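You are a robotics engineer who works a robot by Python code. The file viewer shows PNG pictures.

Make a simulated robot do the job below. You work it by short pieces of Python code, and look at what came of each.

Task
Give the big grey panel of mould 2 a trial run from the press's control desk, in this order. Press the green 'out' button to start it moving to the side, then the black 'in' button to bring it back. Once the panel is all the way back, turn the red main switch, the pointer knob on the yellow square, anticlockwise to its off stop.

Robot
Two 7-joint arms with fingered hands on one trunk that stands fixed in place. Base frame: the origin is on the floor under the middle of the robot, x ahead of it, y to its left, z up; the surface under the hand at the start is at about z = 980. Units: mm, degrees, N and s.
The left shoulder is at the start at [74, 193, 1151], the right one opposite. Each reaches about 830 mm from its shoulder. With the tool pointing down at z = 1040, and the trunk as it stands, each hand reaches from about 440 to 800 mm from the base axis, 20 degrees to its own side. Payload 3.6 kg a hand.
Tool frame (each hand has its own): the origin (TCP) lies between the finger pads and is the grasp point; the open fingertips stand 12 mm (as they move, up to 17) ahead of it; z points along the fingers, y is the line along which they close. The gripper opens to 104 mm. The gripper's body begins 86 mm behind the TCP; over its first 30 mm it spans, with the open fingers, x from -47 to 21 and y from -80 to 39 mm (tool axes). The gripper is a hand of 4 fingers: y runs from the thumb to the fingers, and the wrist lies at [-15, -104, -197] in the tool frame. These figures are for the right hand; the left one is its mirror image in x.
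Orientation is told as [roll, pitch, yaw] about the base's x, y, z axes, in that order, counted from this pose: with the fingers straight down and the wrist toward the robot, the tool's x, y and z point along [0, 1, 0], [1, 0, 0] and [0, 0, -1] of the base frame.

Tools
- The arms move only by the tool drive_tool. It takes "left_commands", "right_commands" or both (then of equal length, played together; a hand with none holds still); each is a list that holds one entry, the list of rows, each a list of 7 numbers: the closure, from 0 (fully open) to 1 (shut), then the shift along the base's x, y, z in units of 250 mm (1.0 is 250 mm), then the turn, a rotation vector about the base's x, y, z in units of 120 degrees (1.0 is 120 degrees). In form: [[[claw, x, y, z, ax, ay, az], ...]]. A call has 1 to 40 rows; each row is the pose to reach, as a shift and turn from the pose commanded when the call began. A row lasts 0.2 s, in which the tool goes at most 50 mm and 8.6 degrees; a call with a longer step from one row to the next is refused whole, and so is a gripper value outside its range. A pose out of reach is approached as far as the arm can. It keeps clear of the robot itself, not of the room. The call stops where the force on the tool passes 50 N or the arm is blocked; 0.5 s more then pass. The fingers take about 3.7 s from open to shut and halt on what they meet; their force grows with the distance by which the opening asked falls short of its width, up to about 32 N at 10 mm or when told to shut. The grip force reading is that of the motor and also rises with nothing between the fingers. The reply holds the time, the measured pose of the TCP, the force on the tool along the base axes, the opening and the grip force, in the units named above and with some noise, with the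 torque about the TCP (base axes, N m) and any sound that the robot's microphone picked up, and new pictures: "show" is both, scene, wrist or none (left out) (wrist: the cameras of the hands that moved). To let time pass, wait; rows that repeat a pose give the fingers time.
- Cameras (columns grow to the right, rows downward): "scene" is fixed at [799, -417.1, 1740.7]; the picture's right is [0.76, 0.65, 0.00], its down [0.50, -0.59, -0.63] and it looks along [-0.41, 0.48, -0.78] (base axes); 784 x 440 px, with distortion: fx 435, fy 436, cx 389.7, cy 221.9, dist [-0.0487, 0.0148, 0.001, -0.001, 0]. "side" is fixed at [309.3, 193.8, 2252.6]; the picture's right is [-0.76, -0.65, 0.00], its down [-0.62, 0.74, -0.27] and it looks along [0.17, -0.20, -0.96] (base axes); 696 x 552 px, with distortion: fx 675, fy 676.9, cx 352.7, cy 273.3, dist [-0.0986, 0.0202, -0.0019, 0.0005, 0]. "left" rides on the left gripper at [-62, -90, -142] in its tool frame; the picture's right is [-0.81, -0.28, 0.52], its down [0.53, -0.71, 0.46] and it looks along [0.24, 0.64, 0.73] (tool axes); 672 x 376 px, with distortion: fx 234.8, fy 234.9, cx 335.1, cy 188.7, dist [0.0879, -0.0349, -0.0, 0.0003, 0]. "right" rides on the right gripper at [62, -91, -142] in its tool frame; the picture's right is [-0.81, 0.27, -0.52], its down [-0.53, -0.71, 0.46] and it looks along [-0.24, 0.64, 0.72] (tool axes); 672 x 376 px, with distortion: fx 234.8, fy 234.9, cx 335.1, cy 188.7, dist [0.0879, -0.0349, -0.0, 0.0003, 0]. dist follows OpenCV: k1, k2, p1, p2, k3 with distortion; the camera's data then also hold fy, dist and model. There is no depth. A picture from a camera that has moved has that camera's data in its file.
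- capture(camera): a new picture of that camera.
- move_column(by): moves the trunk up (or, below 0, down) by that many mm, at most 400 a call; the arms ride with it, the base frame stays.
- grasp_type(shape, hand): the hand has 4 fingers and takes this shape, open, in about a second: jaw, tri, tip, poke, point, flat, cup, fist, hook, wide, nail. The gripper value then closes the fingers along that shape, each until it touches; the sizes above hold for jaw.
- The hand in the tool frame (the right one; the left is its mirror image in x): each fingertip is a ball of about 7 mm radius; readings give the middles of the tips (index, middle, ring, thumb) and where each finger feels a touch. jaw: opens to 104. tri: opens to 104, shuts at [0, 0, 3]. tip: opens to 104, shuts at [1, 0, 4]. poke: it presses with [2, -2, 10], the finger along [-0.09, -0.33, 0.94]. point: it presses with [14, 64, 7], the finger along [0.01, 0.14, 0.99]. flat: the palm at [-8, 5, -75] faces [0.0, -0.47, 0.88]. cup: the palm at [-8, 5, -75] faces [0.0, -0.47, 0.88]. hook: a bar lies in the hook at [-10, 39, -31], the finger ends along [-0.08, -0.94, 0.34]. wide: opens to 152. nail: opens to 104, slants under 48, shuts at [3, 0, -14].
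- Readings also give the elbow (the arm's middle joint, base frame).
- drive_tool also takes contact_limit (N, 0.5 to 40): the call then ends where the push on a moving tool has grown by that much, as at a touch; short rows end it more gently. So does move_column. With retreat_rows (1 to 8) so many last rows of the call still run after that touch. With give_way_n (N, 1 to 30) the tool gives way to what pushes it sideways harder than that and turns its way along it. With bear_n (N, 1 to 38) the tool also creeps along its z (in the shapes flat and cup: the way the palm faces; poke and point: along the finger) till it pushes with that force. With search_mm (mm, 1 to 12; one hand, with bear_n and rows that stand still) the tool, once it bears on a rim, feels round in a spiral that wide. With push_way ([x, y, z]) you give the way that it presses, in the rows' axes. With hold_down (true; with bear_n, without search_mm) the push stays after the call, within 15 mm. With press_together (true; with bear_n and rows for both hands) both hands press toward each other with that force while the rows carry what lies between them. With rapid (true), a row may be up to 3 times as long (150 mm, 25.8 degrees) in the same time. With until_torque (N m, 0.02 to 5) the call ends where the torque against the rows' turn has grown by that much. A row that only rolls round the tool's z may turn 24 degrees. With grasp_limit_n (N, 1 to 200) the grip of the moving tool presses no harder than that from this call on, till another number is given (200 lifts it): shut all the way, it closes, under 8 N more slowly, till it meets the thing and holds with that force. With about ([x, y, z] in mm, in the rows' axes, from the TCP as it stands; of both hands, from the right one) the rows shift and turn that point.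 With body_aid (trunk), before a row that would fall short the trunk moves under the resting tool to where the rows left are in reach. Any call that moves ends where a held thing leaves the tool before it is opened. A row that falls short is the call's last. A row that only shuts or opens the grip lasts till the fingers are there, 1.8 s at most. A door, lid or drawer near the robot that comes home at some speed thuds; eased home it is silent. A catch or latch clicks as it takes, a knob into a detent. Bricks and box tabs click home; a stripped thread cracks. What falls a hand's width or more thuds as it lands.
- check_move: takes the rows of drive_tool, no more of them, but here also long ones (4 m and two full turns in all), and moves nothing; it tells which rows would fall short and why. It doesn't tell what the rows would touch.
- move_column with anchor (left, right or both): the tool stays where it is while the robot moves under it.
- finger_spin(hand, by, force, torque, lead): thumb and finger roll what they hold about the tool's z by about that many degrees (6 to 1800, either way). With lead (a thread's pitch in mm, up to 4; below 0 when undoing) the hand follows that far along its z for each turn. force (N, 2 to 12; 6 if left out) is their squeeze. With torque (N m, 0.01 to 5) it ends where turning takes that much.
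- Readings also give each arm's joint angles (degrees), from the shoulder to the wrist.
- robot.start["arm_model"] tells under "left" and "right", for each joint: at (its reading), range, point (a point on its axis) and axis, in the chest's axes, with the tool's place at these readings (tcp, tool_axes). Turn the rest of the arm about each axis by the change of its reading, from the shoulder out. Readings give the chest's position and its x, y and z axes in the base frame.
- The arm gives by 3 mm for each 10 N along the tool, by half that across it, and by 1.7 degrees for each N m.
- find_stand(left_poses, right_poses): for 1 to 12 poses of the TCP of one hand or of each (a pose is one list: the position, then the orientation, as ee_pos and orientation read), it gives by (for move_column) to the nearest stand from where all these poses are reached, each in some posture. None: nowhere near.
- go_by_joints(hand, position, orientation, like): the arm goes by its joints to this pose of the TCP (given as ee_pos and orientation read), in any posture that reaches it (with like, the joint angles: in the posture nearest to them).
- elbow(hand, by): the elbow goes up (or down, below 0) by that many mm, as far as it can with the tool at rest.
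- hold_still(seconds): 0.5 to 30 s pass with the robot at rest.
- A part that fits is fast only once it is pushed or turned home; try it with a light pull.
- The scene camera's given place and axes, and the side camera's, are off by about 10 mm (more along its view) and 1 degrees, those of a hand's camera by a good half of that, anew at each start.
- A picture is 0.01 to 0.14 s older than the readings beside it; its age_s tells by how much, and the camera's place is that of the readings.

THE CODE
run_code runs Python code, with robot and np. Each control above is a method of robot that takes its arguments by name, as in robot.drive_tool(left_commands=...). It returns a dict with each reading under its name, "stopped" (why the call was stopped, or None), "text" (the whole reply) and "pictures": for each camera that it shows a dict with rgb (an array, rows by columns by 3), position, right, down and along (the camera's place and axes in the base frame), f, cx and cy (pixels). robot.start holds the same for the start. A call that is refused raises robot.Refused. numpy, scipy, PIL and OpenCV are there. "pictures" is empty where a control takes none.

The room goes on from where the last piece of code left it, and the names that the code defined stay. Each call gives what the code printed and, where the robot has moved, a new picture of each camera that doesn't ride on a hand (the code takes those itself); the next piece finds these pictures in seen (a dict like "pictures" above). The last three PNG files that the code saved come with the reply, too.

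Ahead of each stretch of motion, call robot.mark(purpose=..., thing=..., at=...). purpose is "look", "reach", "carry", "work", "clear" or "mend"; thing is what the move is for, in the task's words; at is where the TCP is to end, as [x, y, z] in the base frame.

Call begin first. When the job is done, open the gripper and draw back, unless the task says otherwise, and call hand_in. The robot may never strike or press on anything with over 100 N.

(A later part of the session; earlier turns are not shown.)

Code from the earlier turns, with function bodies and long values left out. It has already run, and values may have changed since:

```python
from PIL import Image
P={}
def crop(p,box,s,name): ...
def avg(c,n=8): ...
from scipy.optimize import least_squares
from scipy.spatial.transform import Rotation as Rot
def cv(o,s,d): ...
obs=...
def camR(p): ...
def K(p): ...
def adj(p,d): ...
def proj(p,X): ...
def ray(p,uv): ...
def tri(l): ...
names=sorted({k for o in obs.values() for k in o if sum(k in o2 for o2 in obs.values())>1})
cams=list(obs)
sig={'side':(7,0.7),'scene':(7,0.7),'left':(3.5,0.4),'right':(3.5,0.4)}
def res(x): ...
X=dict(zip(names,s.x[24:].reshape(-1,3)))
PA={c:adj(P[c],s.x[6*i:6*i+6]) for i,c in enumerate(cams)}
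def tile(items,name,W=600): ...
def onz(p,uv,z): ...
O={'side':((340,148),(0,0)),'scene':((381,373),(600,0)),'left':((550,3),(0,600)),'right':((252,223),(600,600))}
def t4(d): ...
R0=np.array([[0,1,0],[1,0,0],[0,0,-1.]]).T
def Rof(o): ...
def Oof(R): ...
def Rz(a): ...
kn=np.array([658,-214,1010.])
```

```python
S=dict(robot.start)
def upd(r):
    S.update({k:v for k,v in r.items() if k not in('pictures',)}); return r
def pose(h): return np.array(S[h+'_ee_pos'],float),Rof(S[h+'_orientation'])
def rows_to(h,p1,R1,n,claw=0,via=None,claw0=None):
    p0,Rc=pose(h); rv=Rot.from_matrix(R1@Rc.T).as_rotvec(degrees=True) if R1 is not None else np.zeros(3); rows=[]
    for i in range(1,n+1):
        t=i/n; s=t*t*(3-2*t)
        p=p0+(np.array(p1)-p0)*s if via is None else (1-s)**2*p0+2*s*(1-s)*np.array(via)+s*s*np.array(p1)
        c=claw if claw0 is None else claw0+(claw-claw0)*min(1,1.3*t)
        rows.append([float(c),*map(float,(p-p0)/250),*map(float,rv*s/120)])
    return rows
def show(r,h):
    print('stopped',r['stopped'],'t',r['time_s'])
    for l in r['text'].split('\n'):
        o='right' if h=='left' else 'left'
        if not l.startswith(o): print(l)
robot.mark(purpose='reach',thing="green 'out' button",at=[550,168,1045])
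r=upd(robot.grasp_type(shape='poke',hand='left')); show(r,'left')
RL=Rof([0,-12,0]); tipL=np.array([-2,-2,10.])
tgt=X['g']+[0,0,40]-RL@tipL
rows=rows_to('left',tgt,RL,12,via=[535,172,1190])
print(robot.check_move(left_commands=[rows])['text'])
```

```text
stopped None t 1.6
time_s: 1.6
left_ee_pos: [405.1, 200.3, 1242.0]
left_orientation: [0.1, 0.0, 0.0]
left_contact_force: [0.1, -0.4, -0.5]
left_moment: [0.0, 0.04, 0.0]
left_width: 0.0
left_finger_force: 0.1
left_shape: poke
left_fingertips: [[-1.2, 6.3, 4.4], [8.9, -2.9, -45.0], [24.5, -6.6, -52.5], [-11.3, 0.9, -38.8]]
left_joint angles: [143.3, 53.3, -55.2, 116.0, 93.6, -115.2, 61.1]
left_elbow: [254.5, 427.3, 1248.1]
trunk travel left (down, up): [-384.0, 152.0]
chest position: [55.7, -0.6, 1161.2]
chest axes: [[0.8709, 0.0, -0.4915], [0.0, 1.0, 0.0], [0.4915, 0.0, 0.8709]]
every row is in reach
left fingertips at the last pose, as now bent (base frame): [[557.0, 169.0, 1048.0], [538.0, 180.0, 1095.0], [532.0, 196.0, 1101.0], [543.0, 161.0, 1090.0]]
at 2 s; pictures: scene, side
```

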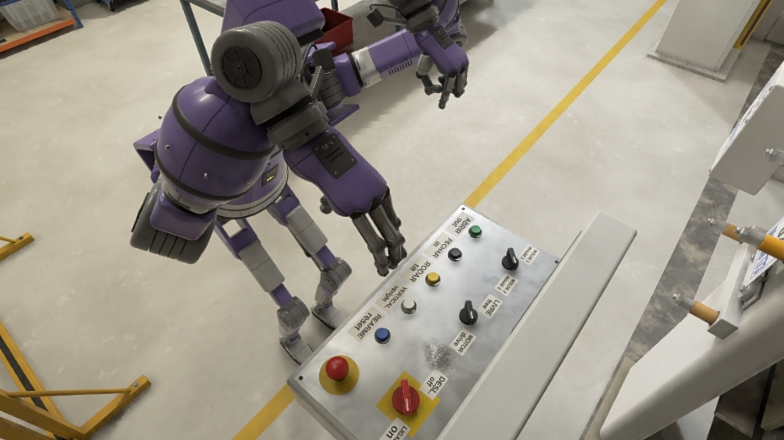

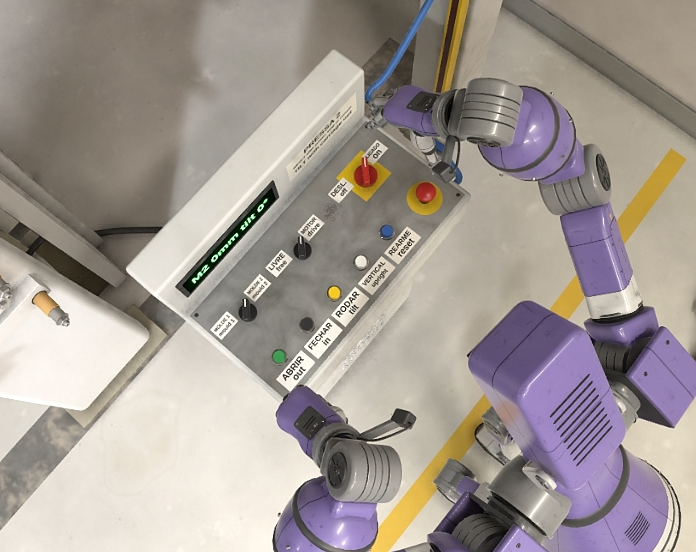

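```python
tgt=X['g']+[0,0,42]-RL@np.array([-1.5,5,4.4])
rows=rows_to('left',tgt,RL,12,via=[530,172,1190])
r=upd(robot.drive_tool(left_commands=[rows])); show(r,'left')
L1=avg('left',4)
Image.fromarray(L1['rgb']).resize((1344,752),Image.LANCZOS).save('a.png')
crop(L1,(272,40,672,340),4,'b.png')
```

```text
stopped None t 4.4
time_s: 4.4
left_ee_pos: [543.5, 168.7, 1046.9]
left_orientation: [-0.2, -11.8, 0.0]
left_contact_force: [0.0, 0.3, -0.5]
left_moment: [0.0, -0.02, 0.01]
left_width: 0.0
left_finger_force: 0.0
left_shape: poke
left_fingertips: [[-2.5, 0.2, 3.7], [8.8, -3.2, -47.0], [25.2, -6.4, -55.2], [-5.7, -3.8, -41.8]]
left_joint angles: [119.3, 56.1, -76.3, 123.6, 52.7, -81.7, 67.0]
left_elbow: [273.7, 437.0, 1158.4]
left joints allow a turn about the tool's z of: [220.0, -130.0]
trunk travel left (down, up): [-384.0, 152.0]
chest position: [55.7, -0.6, 1161.7]
chest axes: [[0.8711, 0.0, -0.491], [0.0, 1.0, 0.0], [0.491, 0.0, 0.8711]]
at 4 s; pictures: scene, side, a.png, b.png
```

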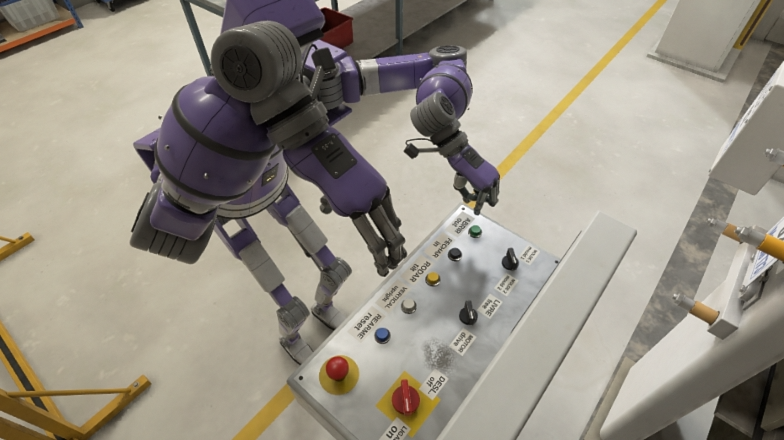

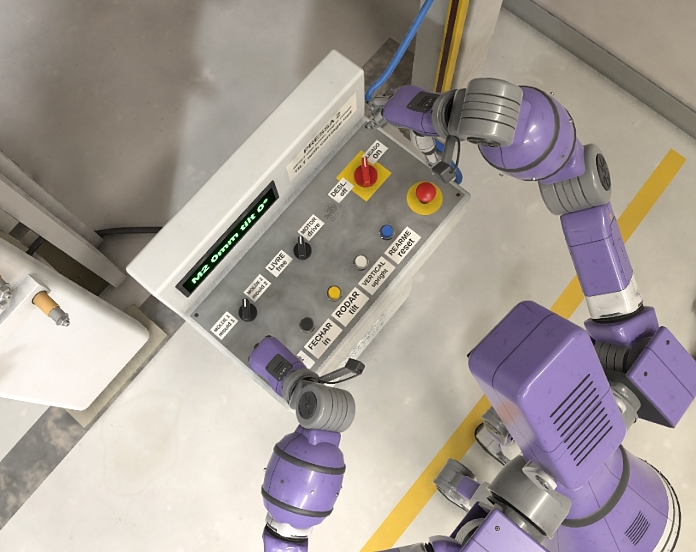

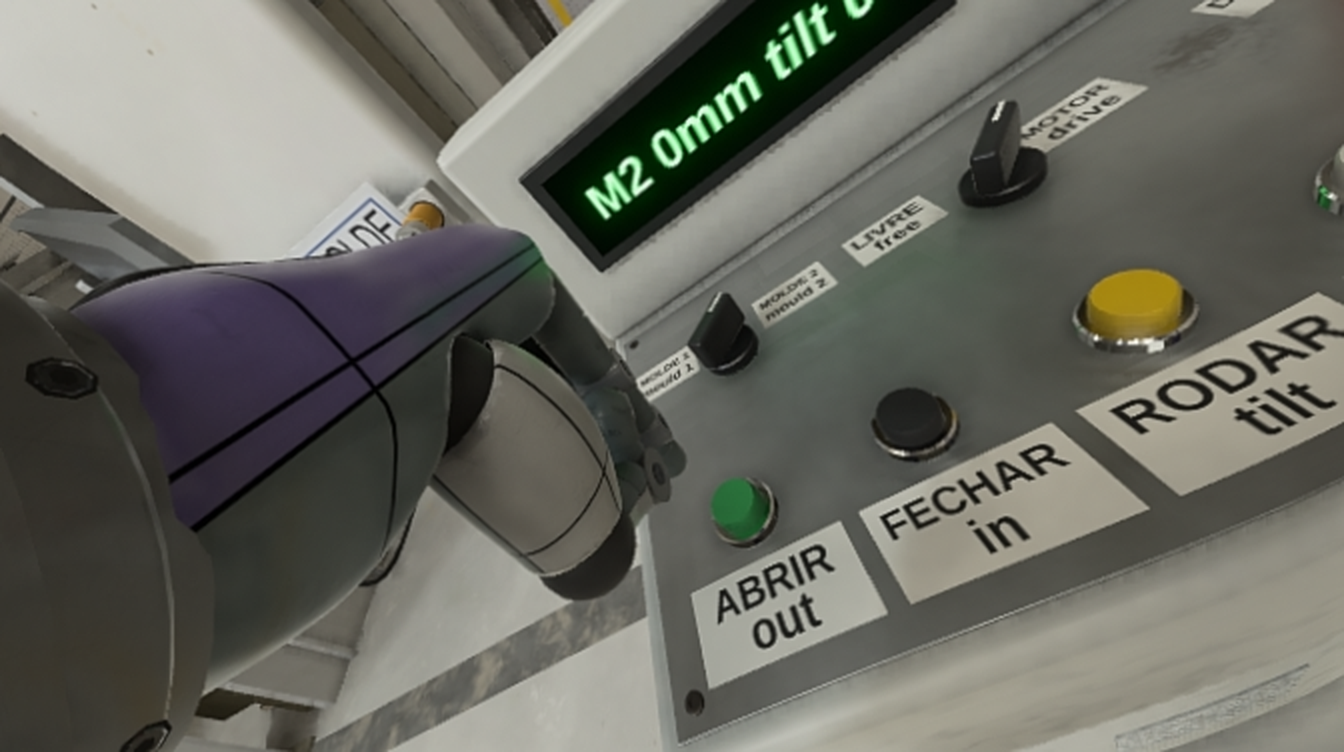

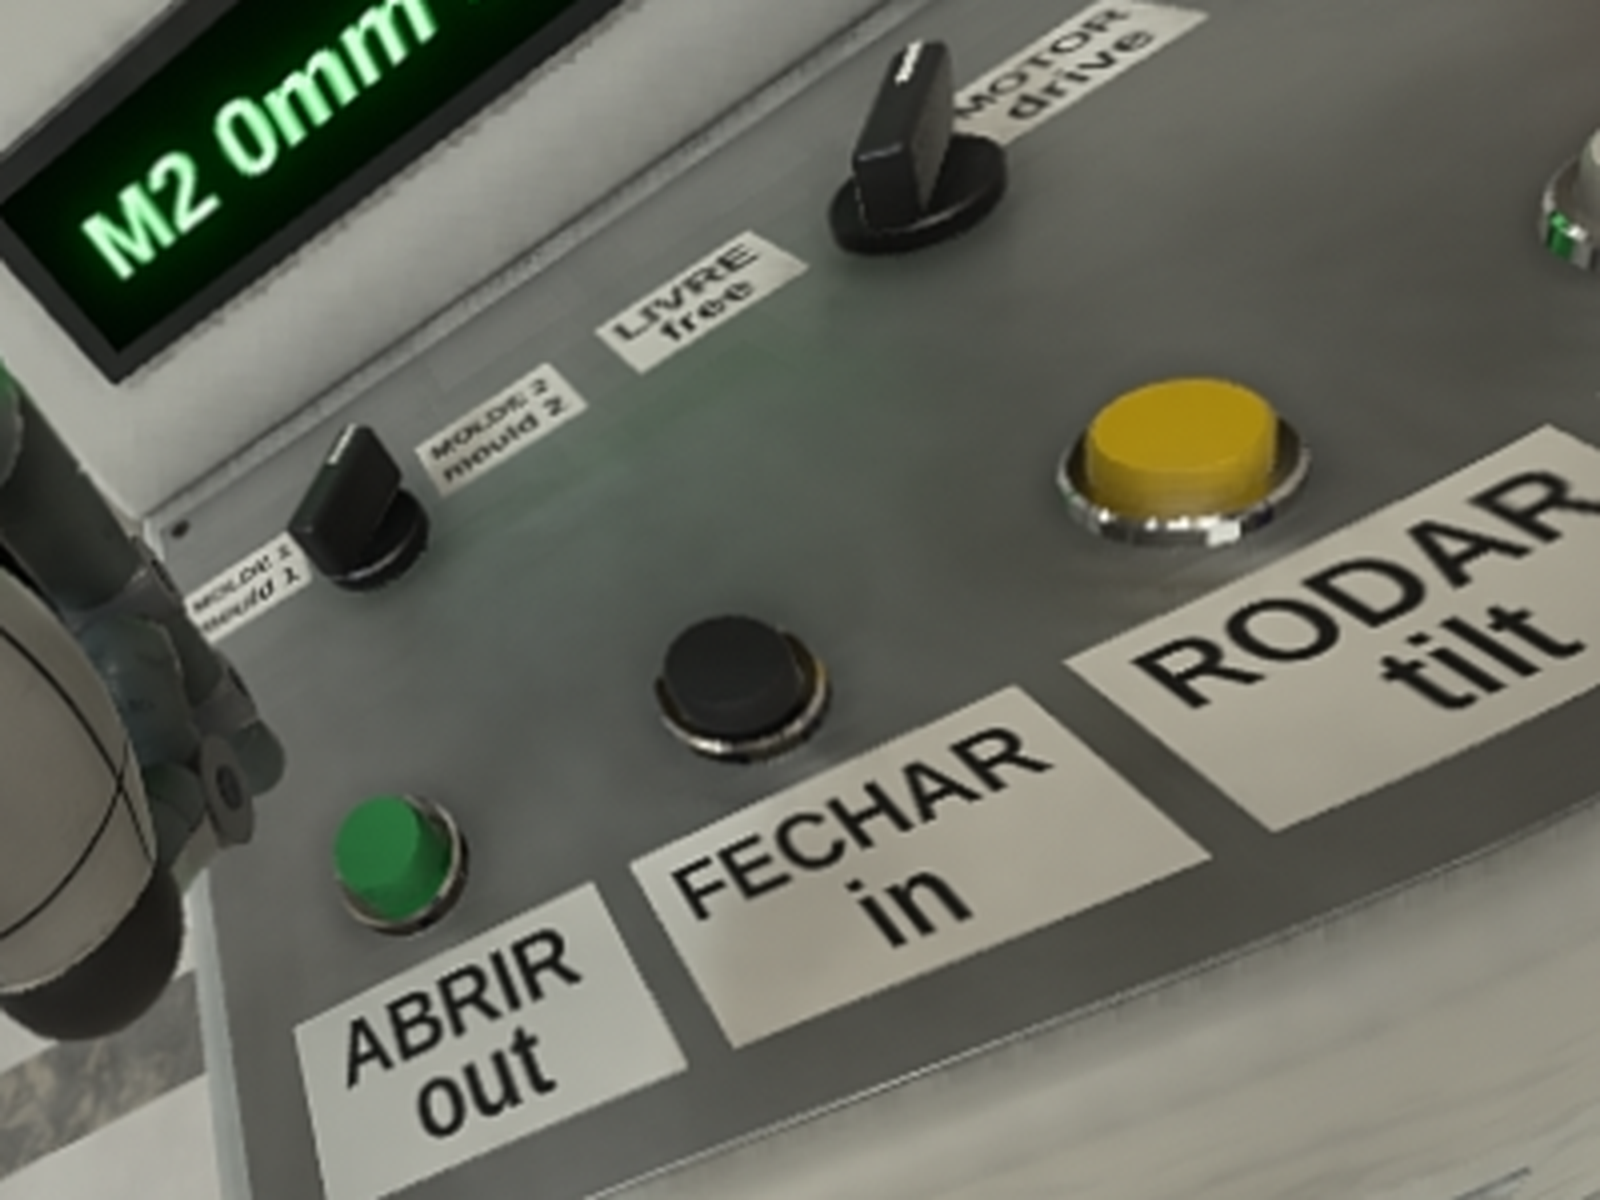

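```python
SC1=avg('scene',4)
pL,RLm=pose('left'); tipw=pL+RLm@np.array(S['left_fingertips'][0]); print(tipw,proj(PA['scene'],tipw),proj(L1,tipw))
tile([(SC1,477,212,25),(L1,336,230,25)],'a.png')
```

```text
[ 544.45  166.19 1043.33] [[474.89 215.89]] [[336.66 232.28]]
(452, 187) 12.0
(311, 205) 12.0
at 4 s; pictures: a.png
```

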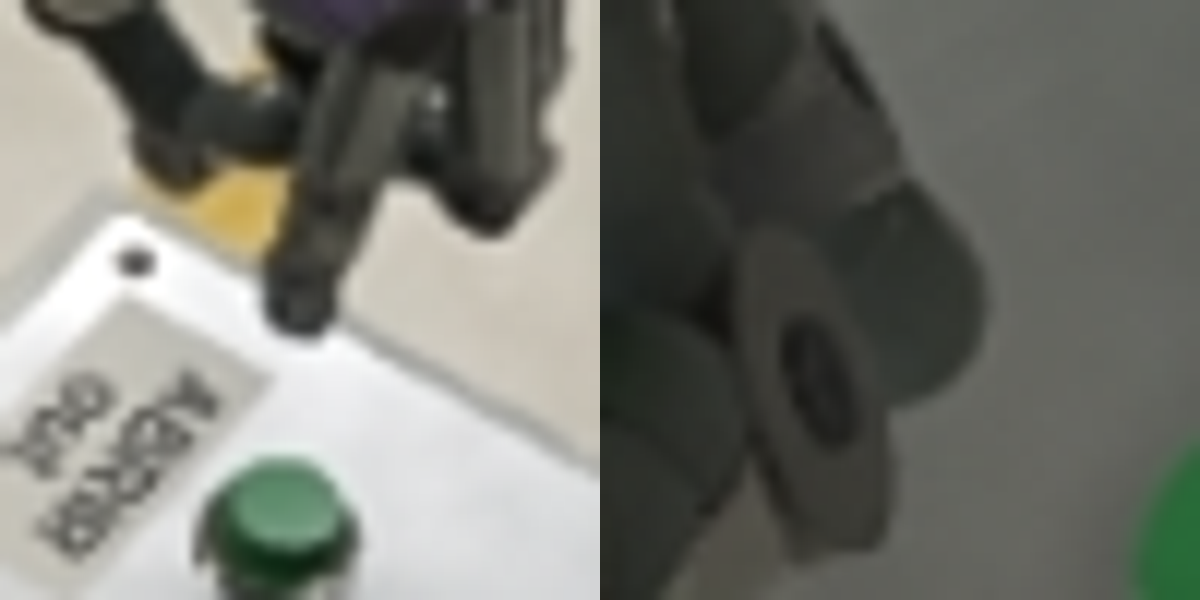

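```python
views=[(c,P[c],dict(obs[c])) for c in obs]
views.append(('left',L1,cv((272,40),4,dict(g=(376,843),k=(727,660),y=(1182,424),sBL=(180,528),sFL=(694*2-272*4,702*2-160)))))
known=[('scene',SC1,tipw,(476.7,211.75),0.7),('left',L1,tipw,(334.25,229.9),1.2)]
def adjc(p,d):
    R=camR(p); q=dict(p); q['position']=p['position']+d[:3]@R
    q['right'],q['down'],q['along']=Rot.from_rotvec(np.radians(d[3:])).as_matrix()@R; return q
zk={}
def bundle():
    global X,D
    nv=len(views)
    def res(x):
        r=[];Xs=x[24+6*nv:].reshape(-1,3);Dd={c:x[6*i:6*i+6] for i,c in enumerate(cams)}
        for c in cams: r+=list(Dd[c][:3]/sig[c][0])+list(Dd[c][3:]/sig[c][1])
        for i,(c,p,o) in enumerate(views):
            e=x[24+6*i:30+6*i]; r+=list(e[:3]/0.3)+list(e[3:]/0.07)
            q=adjc(p,Dd[c]+e); idx=[j for j,n in enumerate(names) if n in o]
            r+=list(((proj(q,Xs[idx])-np.array([o[names[j]] for j in idx]))/0.4).ravel())
        for c,p,w,uv,sg in known: r+=list((proj(adjc(p,Dd[c]),w)[0]-uv)/sg)
        for n,z in zk.items(): r.append((Xs[names.index(n)][2]-z)/0.8)
        return np.array(r)
    s=least_squares(res,np.r_[np.zeros(24+6*nv),np.array([X[n] for n in names]).ravel()])
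    print(s.cost,len(s.fun)); print(s.x[:24].reshape(4,6))
    sd=np.sqrt(np.diag(np.linalg.inv(s.jac.T@s.jac)))[24+6*nv:].reshape(-1,3)
    X=dict(zip(names,s.x[24+6*nv:].reshape(-1,3))); D={c:s.x[6*i:6*i+6] for i,c in enumerate(cams)}
    for j,n in enumerate(names): print(n,X[n],sd[j])
bundle()
```

```text
27.98159485197213 154
[[-0.27  1.05  6.01  0.42  1.08 -0.65]
 [-0.98 -6.4  -1.07 -0.54  0.07 -1.13]
 [ 0.54  0.41  2.91  0.67 -0.29  0.5 ]
 [ 5.85  3.56  6.41  0.67 -0.55 -0.02]]
b [ 549.58 -155.24  995.93] [1.75 1.42 2.25]
g [550.08 163.54 996.14] [1.39 1.14 1.75]
k [550.67  83.77 994.59] [1.38 1.1  1.7 ]
qBL [ 702.14 -181.45  982.19] [2.03 1.59 2.27]
qBR [ 701.63 -260.67  984.25] [2.24 1.81 2.68]
qFL [ 623.17 -180.72  982.96] [1.9  1.52 2.3 ]
qFR [ 622.35 -259.34  984.45] [2.08 1.75 2.48]
sBL [728.82 205.58 983.04] [1.68 1.38 1.75]
sFL [491.54 206.53 983.51] [1.36 1.33 2.01]
sFR [ 489.87 -307.15  985.83] [2.12 1.95 2.9 ]
w [549.76 -75.75 995.73] [1.59 1.26 2.08]
y [549.72   4.36 996.18] [1.43 1.18 1.72]
at 4 s; pictures: none, as the robot has not moved
```

```python
ft=np.array([-2.5,0.2,3.7])
def disp():
    p=robot.capture(camera='right')['pictures']['right']; return p['rgb'][30:172,70:250].copy()
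def gm(im):
    f=im.astype(int); return (f[...,1]>150)&(f[...,1]-f[...,0]>25)
d0=disp(); print('noise',(gm(d0)^gm(disp())).sum(),gm(d0).sum())
G=np.array([550,163.7,996.])
t0=G+[0,0,7+7]-RL@ft
robot.mark(purpose='reach',thing="green 'out' button",at=t0.round().tolist())
r=upd(robot.drive_tool(left_commands=[rows_to('left',t0,RL,4)])); print(S['left_ee_pos'],S['left_contact_force'])
robot.mark(purpose='work',thing="green 'out' button",at=(t0-[0,0,13]).round().tolist())
r=upd(robot.drive_tool(left_commands=[[[0,0,0,-2*i/250,0,0,0] for i in range(1,12)]],contact_limit=9)); show(r,'left')
d1=disp(); ch=(gm(d0)^gm(d1)).sum(); print('change',ch)
Lp=robot.capture(camera='left')['pictures']['left']
if ch>150:
    up=t0+[0,0,18]
    robot.mark(purpose='clear',thing="green 'out' button",at=up.round().tolist())
    r=upd(robot.drive_tool(left_commands=[rows_to('left',up,RL,3)])); show(r,'left')
d2=disp()
Image.fromarray(np.hstack([d0,d1,d2])).resize((1620,426),Image.LANCZOS).save('a.png')
Image.fromarray(Lp['rgb']).resize((1344,752),Image.LANCZOS).save('b.png')
```

```text
noise 13 634
[549.3, 167.9, 1012.9] [0.4, -0.2, -0.4]
stopped stopped in row 11 (left hand): the force on the tool changed by as much as was asked; the commanded pose now lies on the row's line, as far along as the tool got t 8.4
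time_s: 8.4
left_ee_pos: [549.3, 168.3, 1000.9]
left_orientation: [0.0, -12.3, 0.0]
left_contact_force: [-0.6, -0.5, 3.9]
left_moment: [-0.04, -0.04, 0.01]
left_width: 0.0
left_finger_force: 0.1
left_shape: poke
left_fingertips: [[-2.3, 0.2, 3.1], [8.8, -3.2, -47.0], [25.2, -6.4, -55.2], [-5.7, -3.8, -41.8]]
left_touch: [[-4.6, 3.3, 9.8], -, -, -]
left_joint angles: [114.2, 56.3, -80.0, 124.1, 44.8, -77.5, 70.3]
left_elbow: [266.8, 433.8, 1137.6]
left joints allow a turn about the tool's z of: [220.0, -110.0]
trunk travel left (down, up): [-385.0, 151.0]
chest position: [55.6, 0.5, 1162.2]
chest axes: [[0.8715, 0.0001, -0.4903], [0.0, 1.0, 0.0002], [0.4903, -0.0002, 0.8715]]
heard: click
stopped in row 11 (left hand): the force on the tool changed by as much as was asked; the commanded pose now lies on the row's line, as far along as the tool got
change 426
stopped None t 10.1
time_s: 10.1
left_ee_pos: [549.3, 165.1, 1030.3]
left_orientation: [0.1, -11.8, -0.2]
left_contact_force: [-0.3, -0.8, -0.2]
left_moment: [0.0, 0.03, 0.05]
left_width: 0.0
left_finger_force: 0.0
left_shape: poke
left_fingertips: [[-2.3, 0.2, 3.1], [8.8, -3.2, -47.0], [25.2, -6.4, -55.2], [-5.7, -3.8, -41.8]]
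left_joint angles: [117.3, 55.2, -77.3, 123.0, 50.1, -80.6, 67.8]
left_elbow: [275.6, 428.4, 1150.3]
left joints allow a turn about the tool's z of: [220.0, -110.0]
trunk travel left (down, up): [-385.0, 151.0]
chest position: [55.9, 0.7, 1162.2]
chest axes: [[0.8714, 0.0, -0.4905], [0.0, 1.0, 0.0], [0.4905, 0.0, 0.8714]]
at 10 s; pictures: scene, side, a.png, b.png
```

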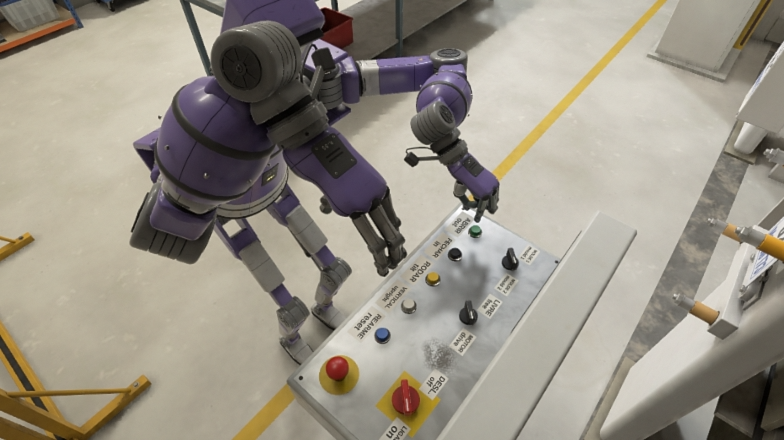

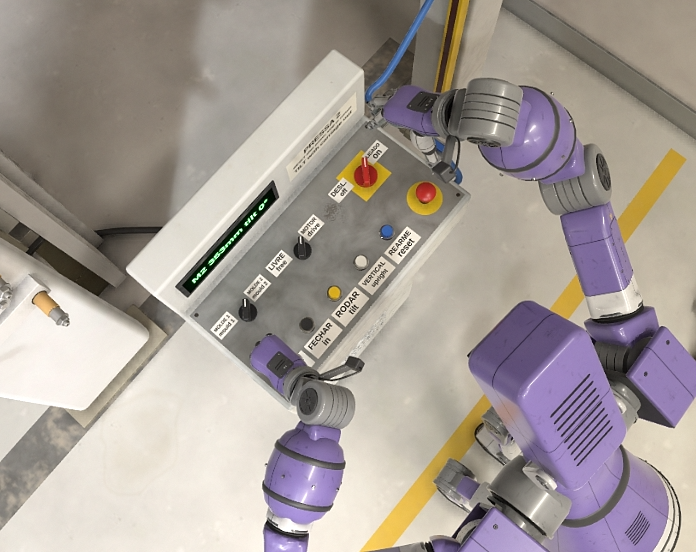

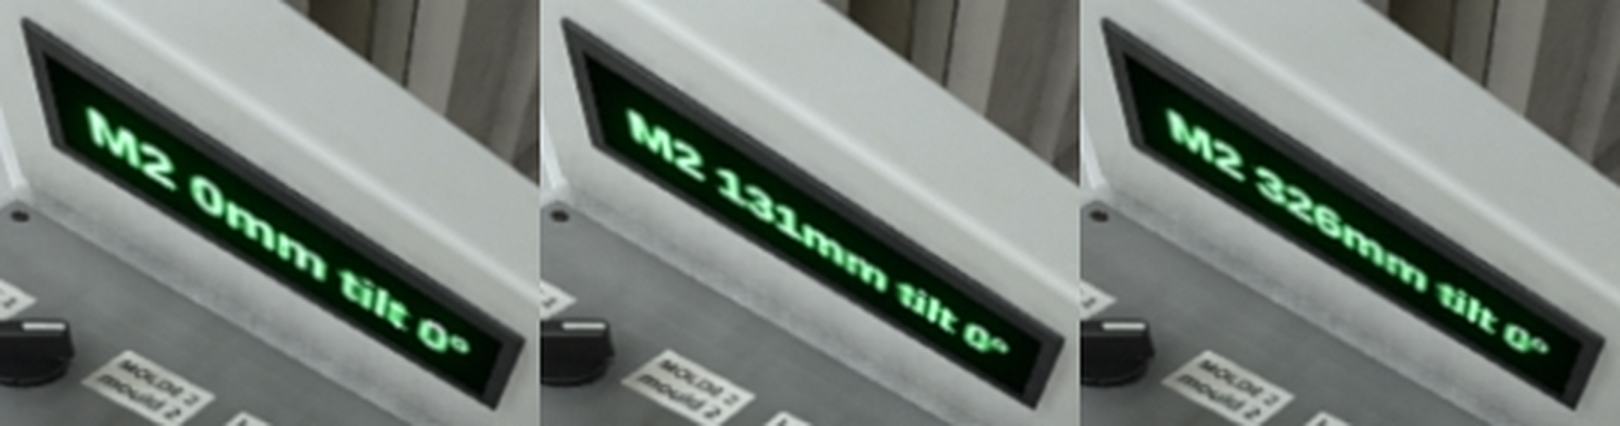

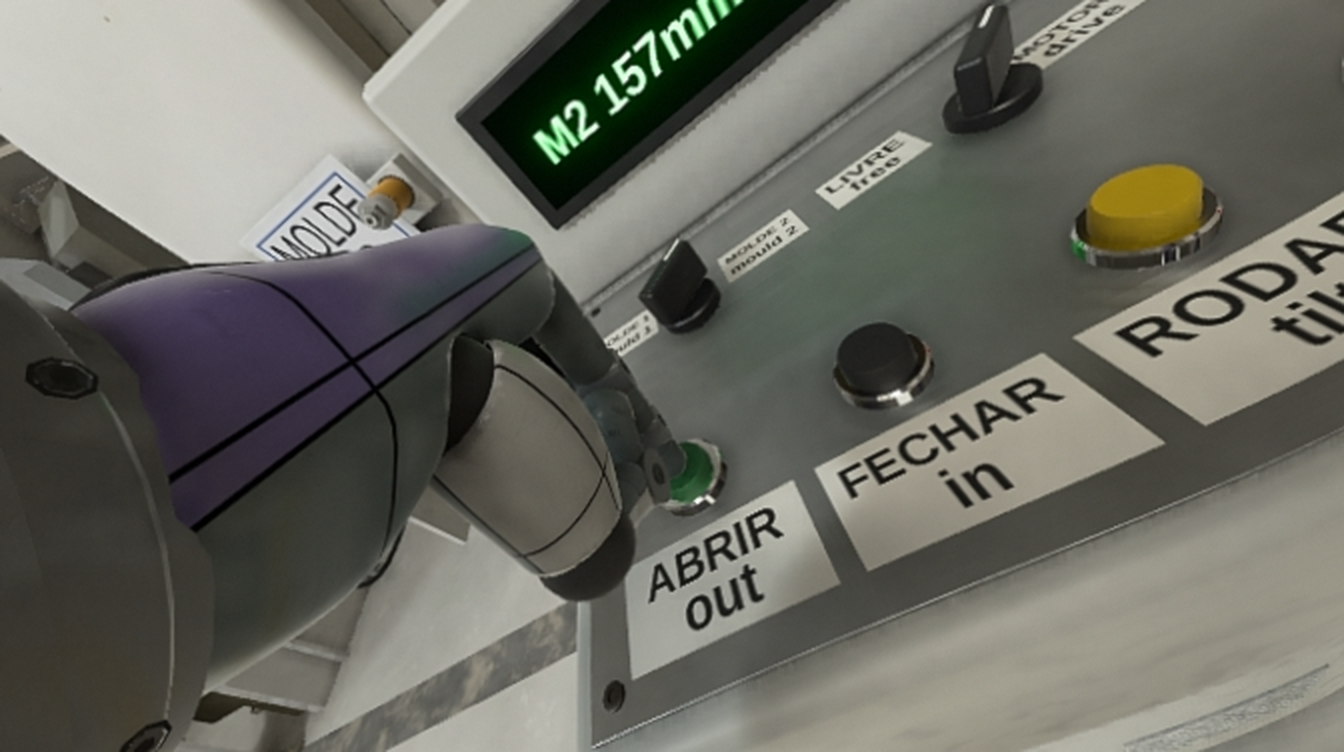

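```python
B=np.array([550,84,996.])
t1=B+[0,0,7+8]-RL@ft
robot.mark(purpose='reach',thing="black 'in' button",at=t1.round().tolist())
r=upd(robot.drive_tool(left_commands=[rows_to('left',t1,RL,7,via=t1+[0,10,22])])); show(r,'left')
ds=[disp()]
for i in range(12):
    r=upd(robot.hold_still(seconds=0.5)); ds.append(disp()); ch=(gm(ds[-1])^gm(ds[-2])).sum(); print(r['time_s'],ch,[l for l in r['text'].split('\n') if 'heard' in l])
    if ch<40: break
print(S['left_ee_pos'],t1)
Image.fromarray(np.hstack([ds[0],ds[-2],ds[-1]])).resize((1620,426),Image.LANCZOS).save('a.png')
L2=robot.capture(camera='left')['pictures']['left']
Image.fromarray(L2['rgb']).resize((1344,752),Image.LANCZOS).save('b.png')
```

```text
stopped None t 12.4
time_s: 12.4
left_ee_pos: [549.8, 86.9, 1013.1]
left_orientation: [0.1, -11.8, -0.2]
left_contact_force: [0.0, -0.5, 0.4]
left_moment: [0.0, -0.01, -0.04]
left_width: 0.0
left_finger_force: 0.1
left_shape: poke
left_fingertips: [[-2.3, 0.2, 3.1], [8.8, -3.2, -47.0], [25.2, -6.4, -55.2], [-5.7, -3.8, -41.8]]
left_joint angles: [116.7, 41.3, -80.4, 120.9, 44.5, -87.4, 77.2]
left_elbow: [327.2, 377.5, 1145.2]
left joints allow a turn about the tool's z of: [230.0, -100.0]
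trunk travel left (down, up): [-385.0, 151.0]
chest position: [56.0, 0.7, 1162.2]
chest axes: [[0.8713, 0.0, -0.4907], [0.0, 1.0, 0.0], [0.4907, 0.0, 0.8713]]
13.3 111 []
14.2 48 []
14.7 42 []
15.2 34 []
[549.8, 87.0, 1013.5] [ 549.04   86.5  1014.58]
at 15 s; pictures: scene, side, a.png, b.png
```

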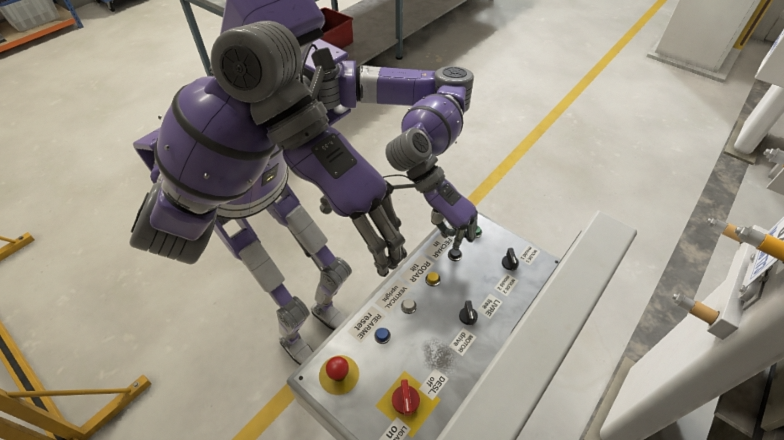

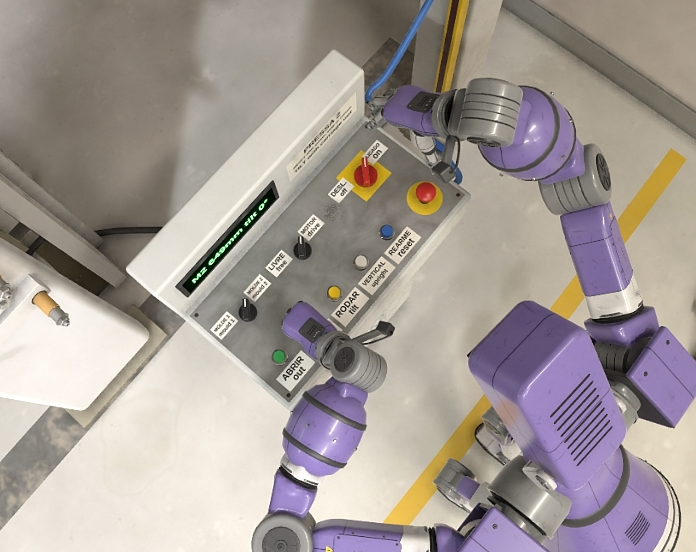

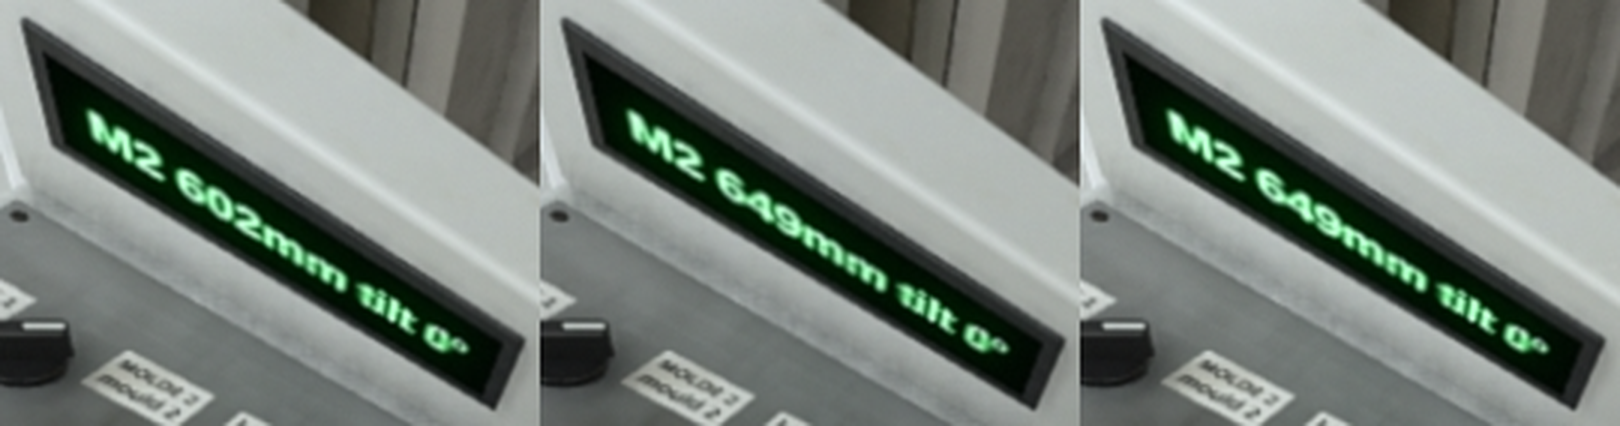

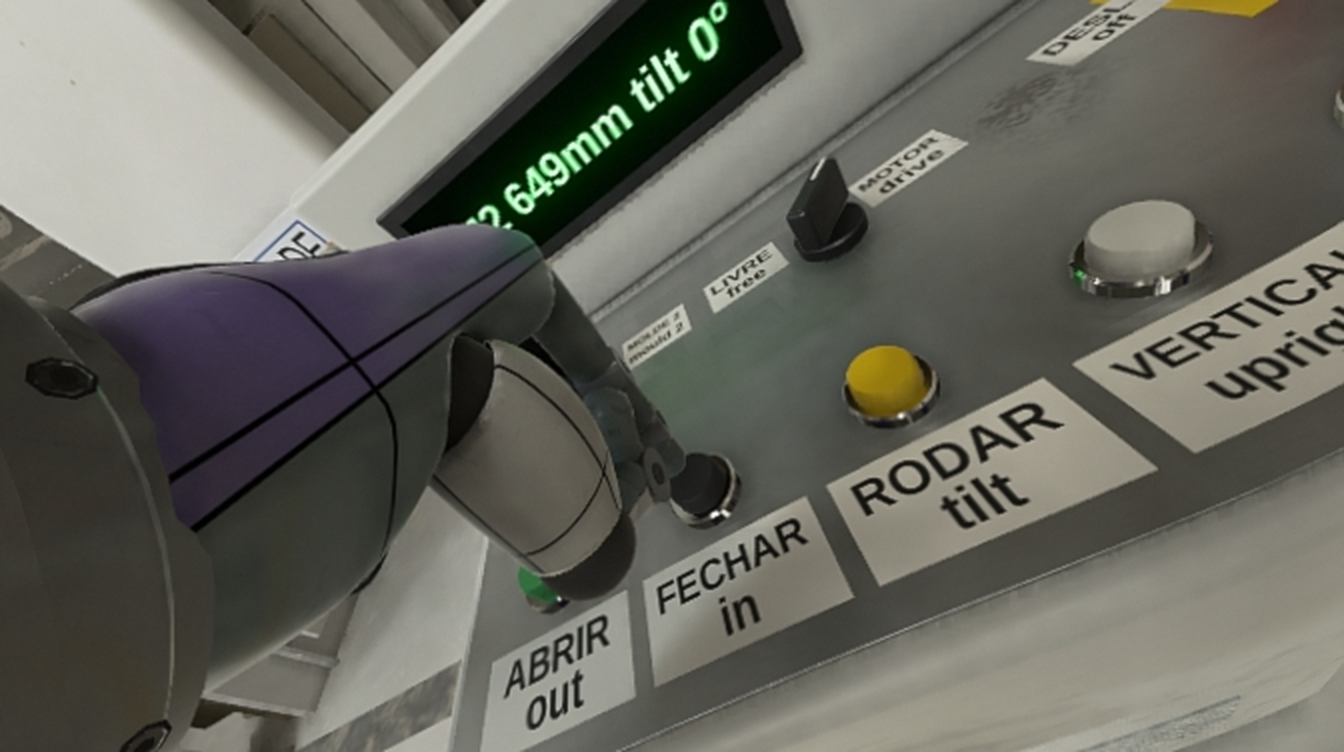

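```python
d0=disp()
robot.mark(purpose='work',thing="black 'in' button",at=(t1-[0,0,14]).round().tolist())
r=upd(robot.drive_tool(left_commands=[[[0,0,0,-2*i/250,0,0,0] for i in range(1,12)]],contact_limit=9)); show(r,'left')
clicked='click' in r['text']
d1=disp(); ch=(gm(d0)^gm(d1)).sum(); print('change',ch,clicked)
if clicked or ch>120:
    up=np.array([480,120,1150.])
    robot.mark(purpose='clear',thing="black 'in' button",at=up.tolist())
    r=upd(robot.drive_tool(left_commands=[rows_to('left',up,RL,8,via=[548,88,1100])])); show(r,'left')
d2=disp()
Image.fromarray(np.hstack([d0,d1,d2])).resize((1620,426),Image.LANCZOS).save('a.png')
L3=robot.capture(camera='left')['pictures']['left']
Image.fromarray(L3['rgb']).resize((1344,752),Image.LANCZOS).save('b.png')
```

```text
stopped stopped in row 11 (left hand): the force on the tool changed by as much as was asked; the commanded pose now lies on the row's line, as far along as the tool got t 18.0
time_s: 18.0
left_ee_pos: [548.7, 87.0, 1000.9]
left_orientation: [-0.1, -12.5, 0.0]
left_contact_force: [0.3, 0.7, 3.6]
left_moment: [-0.01, -0.05, 0.01]
left_width: 0.0
left_finger_force: 0.1
left_shape: poke
left_fingertips: [[-2.1, 1.6, 2.8], [8.8, -3.2, -47.0], [25.2, -6.4, -55.2], [-5.7, -3.8, -41.8]]
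left_touch: [[-4.7, 3.8, 11.0], -, -, -]
left_joint angles: [114.8, 41.5, -80.9, 121.6, 41.7, -86.8, 78.2]
left_elbow: [327.2, 380.9, 1133.9]
left joints allow a turn about the tool's z of: [230.0, -100.0]
trunk travel left (down, up): [-385.0, 151.0]
chest position: [55.6, 0.7, 1162.2]
chest axes: [[0.8715, 0.0, -0.4904], [0.0, 1.0, 0.0], [0.4904, 0.0, 0.8715]]
heard: click
stopped in row 11 (left hand): the force on the tool changed by as much as was asked; the commanded pose now lies on the row's line, as far along as the tool got
change 124 True
stopped None t 20.4
time_s: 20.4
left_ee_pos: [480.4, 119.8, 1148.7]
left_orientation: [-0.1, -11.7, 0.5]
left_contact_force: [-0.4, 0.0, 0.1]
left_moment: [0.01, 0.01, -0.01]
left_width: 0.0
left_finger_force: 0.1
left_shape: poke
left_fingertips: [[-2.1, 1.6, 2.8], [8.8, -3.2, -47.0], [25.2, -6.4, -55.2], [-5.7, -3.8, -41.8]]
left_joint angles: [130.5, 46.1, -65.6, 127.4, 67.1, -101.8, 73.8]
left_elbow: [301.6, 397.8, 1209.1]
left joints allow a turn about the tool's z of: [220.0, -110.0]
trunk travel left (down, up): [-385.0, 151.0]
chest position: [56.1, 0.7, 1161.9]
chest axes: [[0.8712, 0.0, -0.491], [0.0, 1.0, 0.0], [0.491, 0.0, 0.8712]]
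at 21 s; pictures: scene, side, a.png, b.png
```

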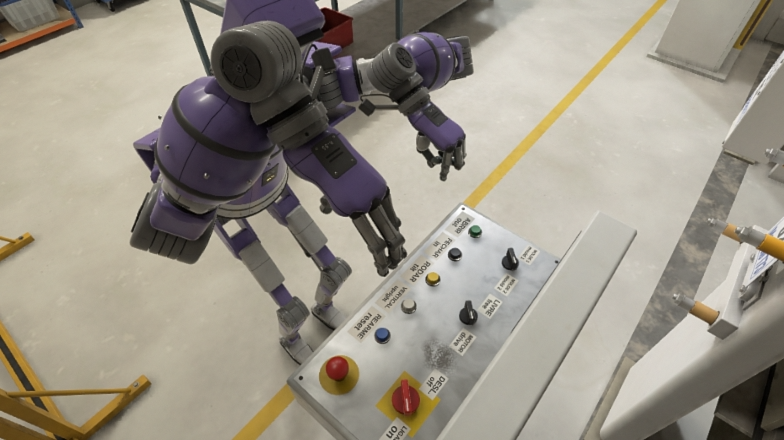

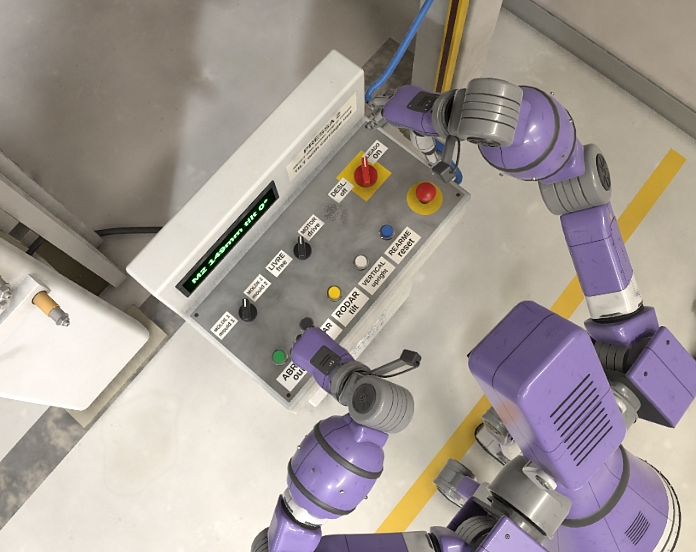

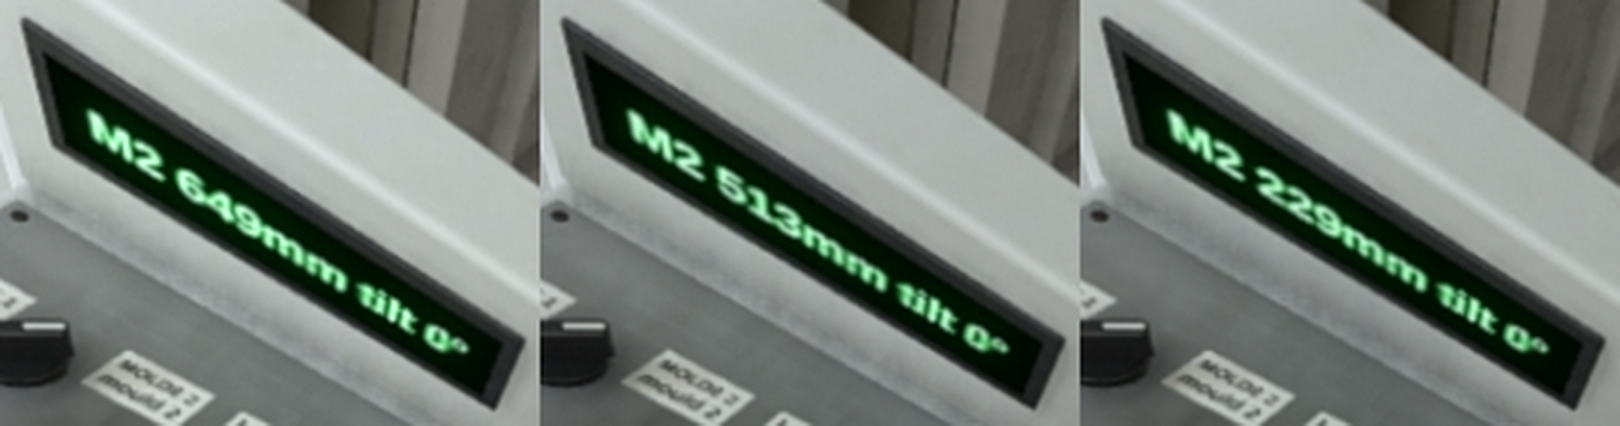

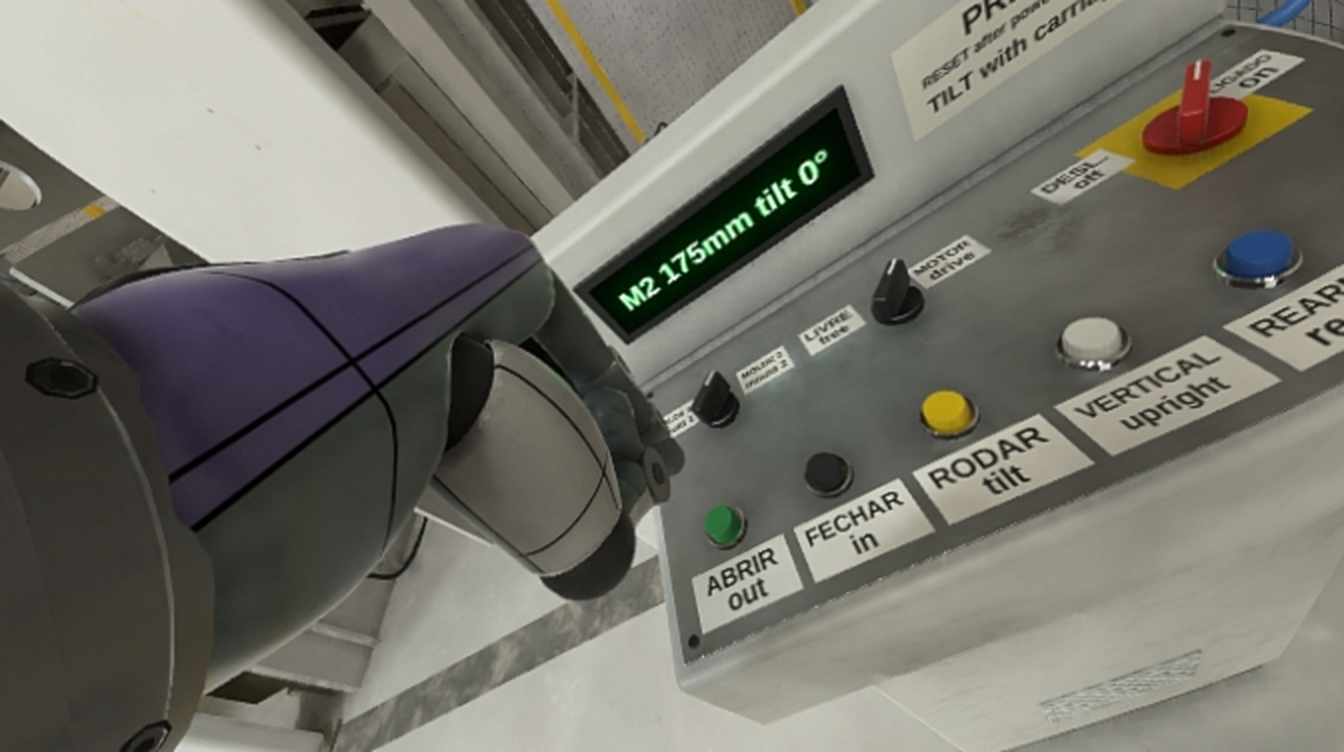

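```python
def o4(c,uv):
    o,t=O[c]; return (o[0]+(uv[0]-t[0])/12-.5,o[1]+(uv[1]-t[1])/12-.5)
kf=dict(tip=dict(side=(296,112),scene=(923,458),left=(352,662),right=(1083,820)),sin=dict(side=(306,228),scene=(905,308),left=(338,766),right=(978,853)),tail=dict(side=(321,405),scene=(880,77),left=(315,940),right=(795,908)),disc=dict(side=(309,333),scene=(898,318),left=(304,978),right=(880,912)))
for n,d in kf.items():
    names.append(n); X[n]=t4(d)[0]
    for c,p,o in views[:4]: o[n]=o4(c,d[c])
views.append(('left',L3,cv((0,0),2,dict(g=(721,522),k=(826,469),y=(946,407),w=(1091,334),b=(1260,249),sFL=(694,641),qFL=(1174,190),qFR=(1313,110),qBL=(1075,155),tip=(1200,61),sin=(1197,80)))))
bundle()
kc=(X['qBL']+X['qFR']+X['qBR']+X['qFL'])/4; print(kc, X['disc'],(X['tip']+X['tail'])/2)
def chk(h,poses):
    p0,Rc=pose(h)
    rows=[[0.2,*map(float,(np.array(p)-p0)/250),*map(float,Rot.from_matrix(Rof(o)@Rc.T).as_rotvec(degrees=True)/120)] for p,o in poses]
    print(robot.check_move(**{h+'_commands':[rows]})['text'])
k=[657,-220,1005]
for y0 in [-45,-60,-75]:
    print(y0); chk('right',[([650,-215,1150],[0,0,y0*0.7]),([657,-220,1060],[0,0,y0]),(k,[0,0,y0])]+[(k,[0,0,y0+a]) for a in [20,40,60,80,90,100,110]])
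```

```text
39.82932756887839 214
[[ 0.55  1.66  6.45  0.4   1.12 -0.69]
 [-0.16 -4.86 -1.95 -0.62  0.12 -1.13]
 [ 0.66  0.31  2.79  0.67 -0.23  0.43]
 [ 5.45  4.26  6.37  0.6  -0.61 -0.05]]
b [ 549.72 -155.32  994.9 ] [1.66 1.32 1.94]
g [550.27 163.68 995.59] [1.36 1.12 1.68]
k [550.82  83.74 993.84] [1.34 1.07 1.6 ]
qBL [ 702.51 -181.59  981.6 ] [1.9  1.49 2.01]
qBR [ 702.03 -260.9   983.21] [2.08 1.7  2.43]
qFL [ 623.74 -180.5   982.02] [1.79 1.41 2.01]
qFR [ 622.47 -259.7   983.19] [1.93 1.62 2.15]
sBL [729.14 205.64 982.85] [1.6  1.35 1.7 ]
sFL [491.63 206.79 983.57] [1.33 1.29 1.9 ]
sFR [ 489.95 -307.4   984.56] [1.99 1.78 2.62]
w [550.11 -75.56 995.26] [1.53 1.18 1.82]
y [549.81   4.27 995.66] [1.39 1.11 1.59]
tip [ 676.53 -239.98 1016.17] [1.93 1.6  2.02]
sin [ 662.44 -225.64 1015.8 ] [1.89 1.55 2.  ]
tail [ 640.   -202.96 1015.47] [1.83 1.48 2.02]
disc [ 657.12 -220.71  989.74] [1.91 1.54 2.11]
[ 662.69 -220.67  982.51] [ 657.12 -220.71  989.74] [ 658.26 -221.47 1015.82]
-45
every row is in reach
right fingertips at the last pose, as now bent (base frame): [[675.0, -165.0, 1002.0], [691.0, -171.0, 1001.0], [706.0, -178.0, 1005.0], [631.0, -273.0, 1003.0]]
-60
every row is in reach
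right fingertips at the last pose, as now bent (base frame): [[689.0, -172.0, 1002.0], [702.0, -182.0, 1001.0], [715.0, -193.0, 1005.0], [618.0, -265.0, 1003.0]]
-75
every row is in reach
right fingertips at the last pose, as now bent (base frame): [[700.0, -182.0, 1002.0], [711.0, -195.0, 1001.0], [720.0, -209.0, 1005.0], [608.0, -254.0, 1003.0]]
at 23 s; pictures: scene, side
```

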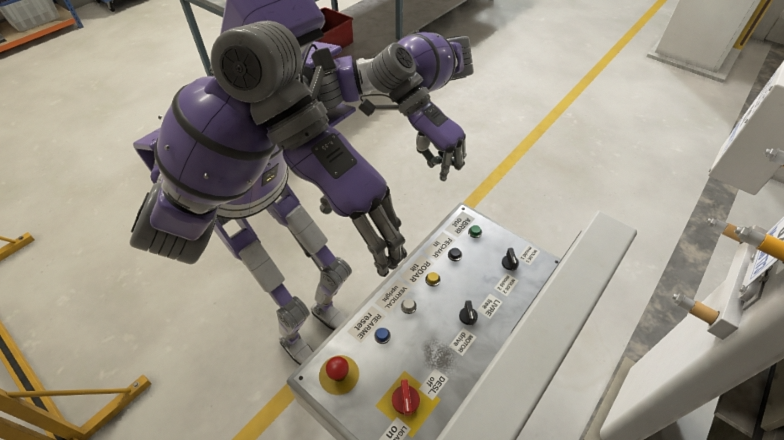

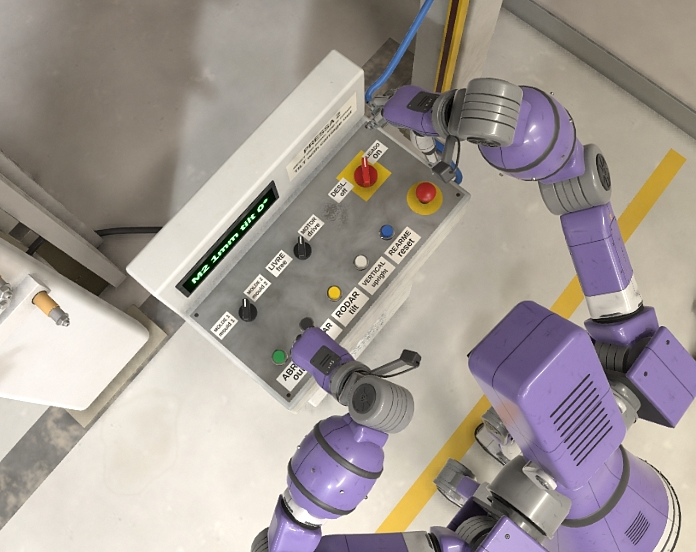

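```python
KN=np.array([657.4,-220.8,1006.])
robot.mark(purpose='reach',thing='red main switch',at=KN.tolist())
r=upd(robot.grasp_type(shape='tri',hand='right'))
RK=Rof([0,0,-46])
rows=rows_to('right',KN+[0,0,45],RK,14,claw=0.2,claw0=0,via=[645,-218,1230])
c=robot.check_move(right_commands=[rows])['text']; print(c)
if 'every row is in reach' in c:
    r=upd(robot.drive_tool(right_commands=[rows])); show(r,'right')
R1=avg('right',4); L4=avg('left',4); SC2=avg('scene',3)
Image.fromarray(R1['rgb']).resize((1344,752),Image.LANCZOS).save('a.png')
Image.fromarray(L4['rgb']).resize((1344,752),Image.LANCZOS).save('b.png')
crop(R1,(200,130,420,350),6,'c.png')
```

```text
every row is in reach
right fingertips at the last pose, as now bent (base frame): [[703.0, -257.0, 1048.0], [691.0, -270.0, 1047.0], [633.0, -232.0, 1102.0], [616.0, -178.0, 1049.0]]
stopped None t 27.6
time_s: 27.6
right_ee_pos: [656.5, -222.9, 1050.3]
right_orientation: [0.0, 0.1, -45.9]
right_contact_force: [1.0, -0.6, -0.8]
right_moment: [-0.02, 0.04, 0.0]
right_width: 82.6
right_finger_force: 0.0
right_shape: tri
right_fingertips: [[9.1, 49.2, 4.1], [-8.6, 47.8, 4.1], [-24.8, -6.9, -54.8], [0.7, -49.5, 3.2]]
right_joint angles: [123.6, 31.6, -78.4, 75.5, 52.2, -101.4, 81.4]
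right_elbow: [351.5, -329.8, 1178.6]
right joints allow a turn about the tool's z of: [50.0, -120.0]
trunk travel left (down, up): [-385.0, 151.0]
chest position: [56.6, 0.1, 1161.2]
chest axes: [[0.8709, 0.0, -0.4915], [0.0, 1.0, 0.0], [0.4915, 0.0, 0.8709]]
at 28 s; pictures: scene, side, a.png, b.png, c.png
```

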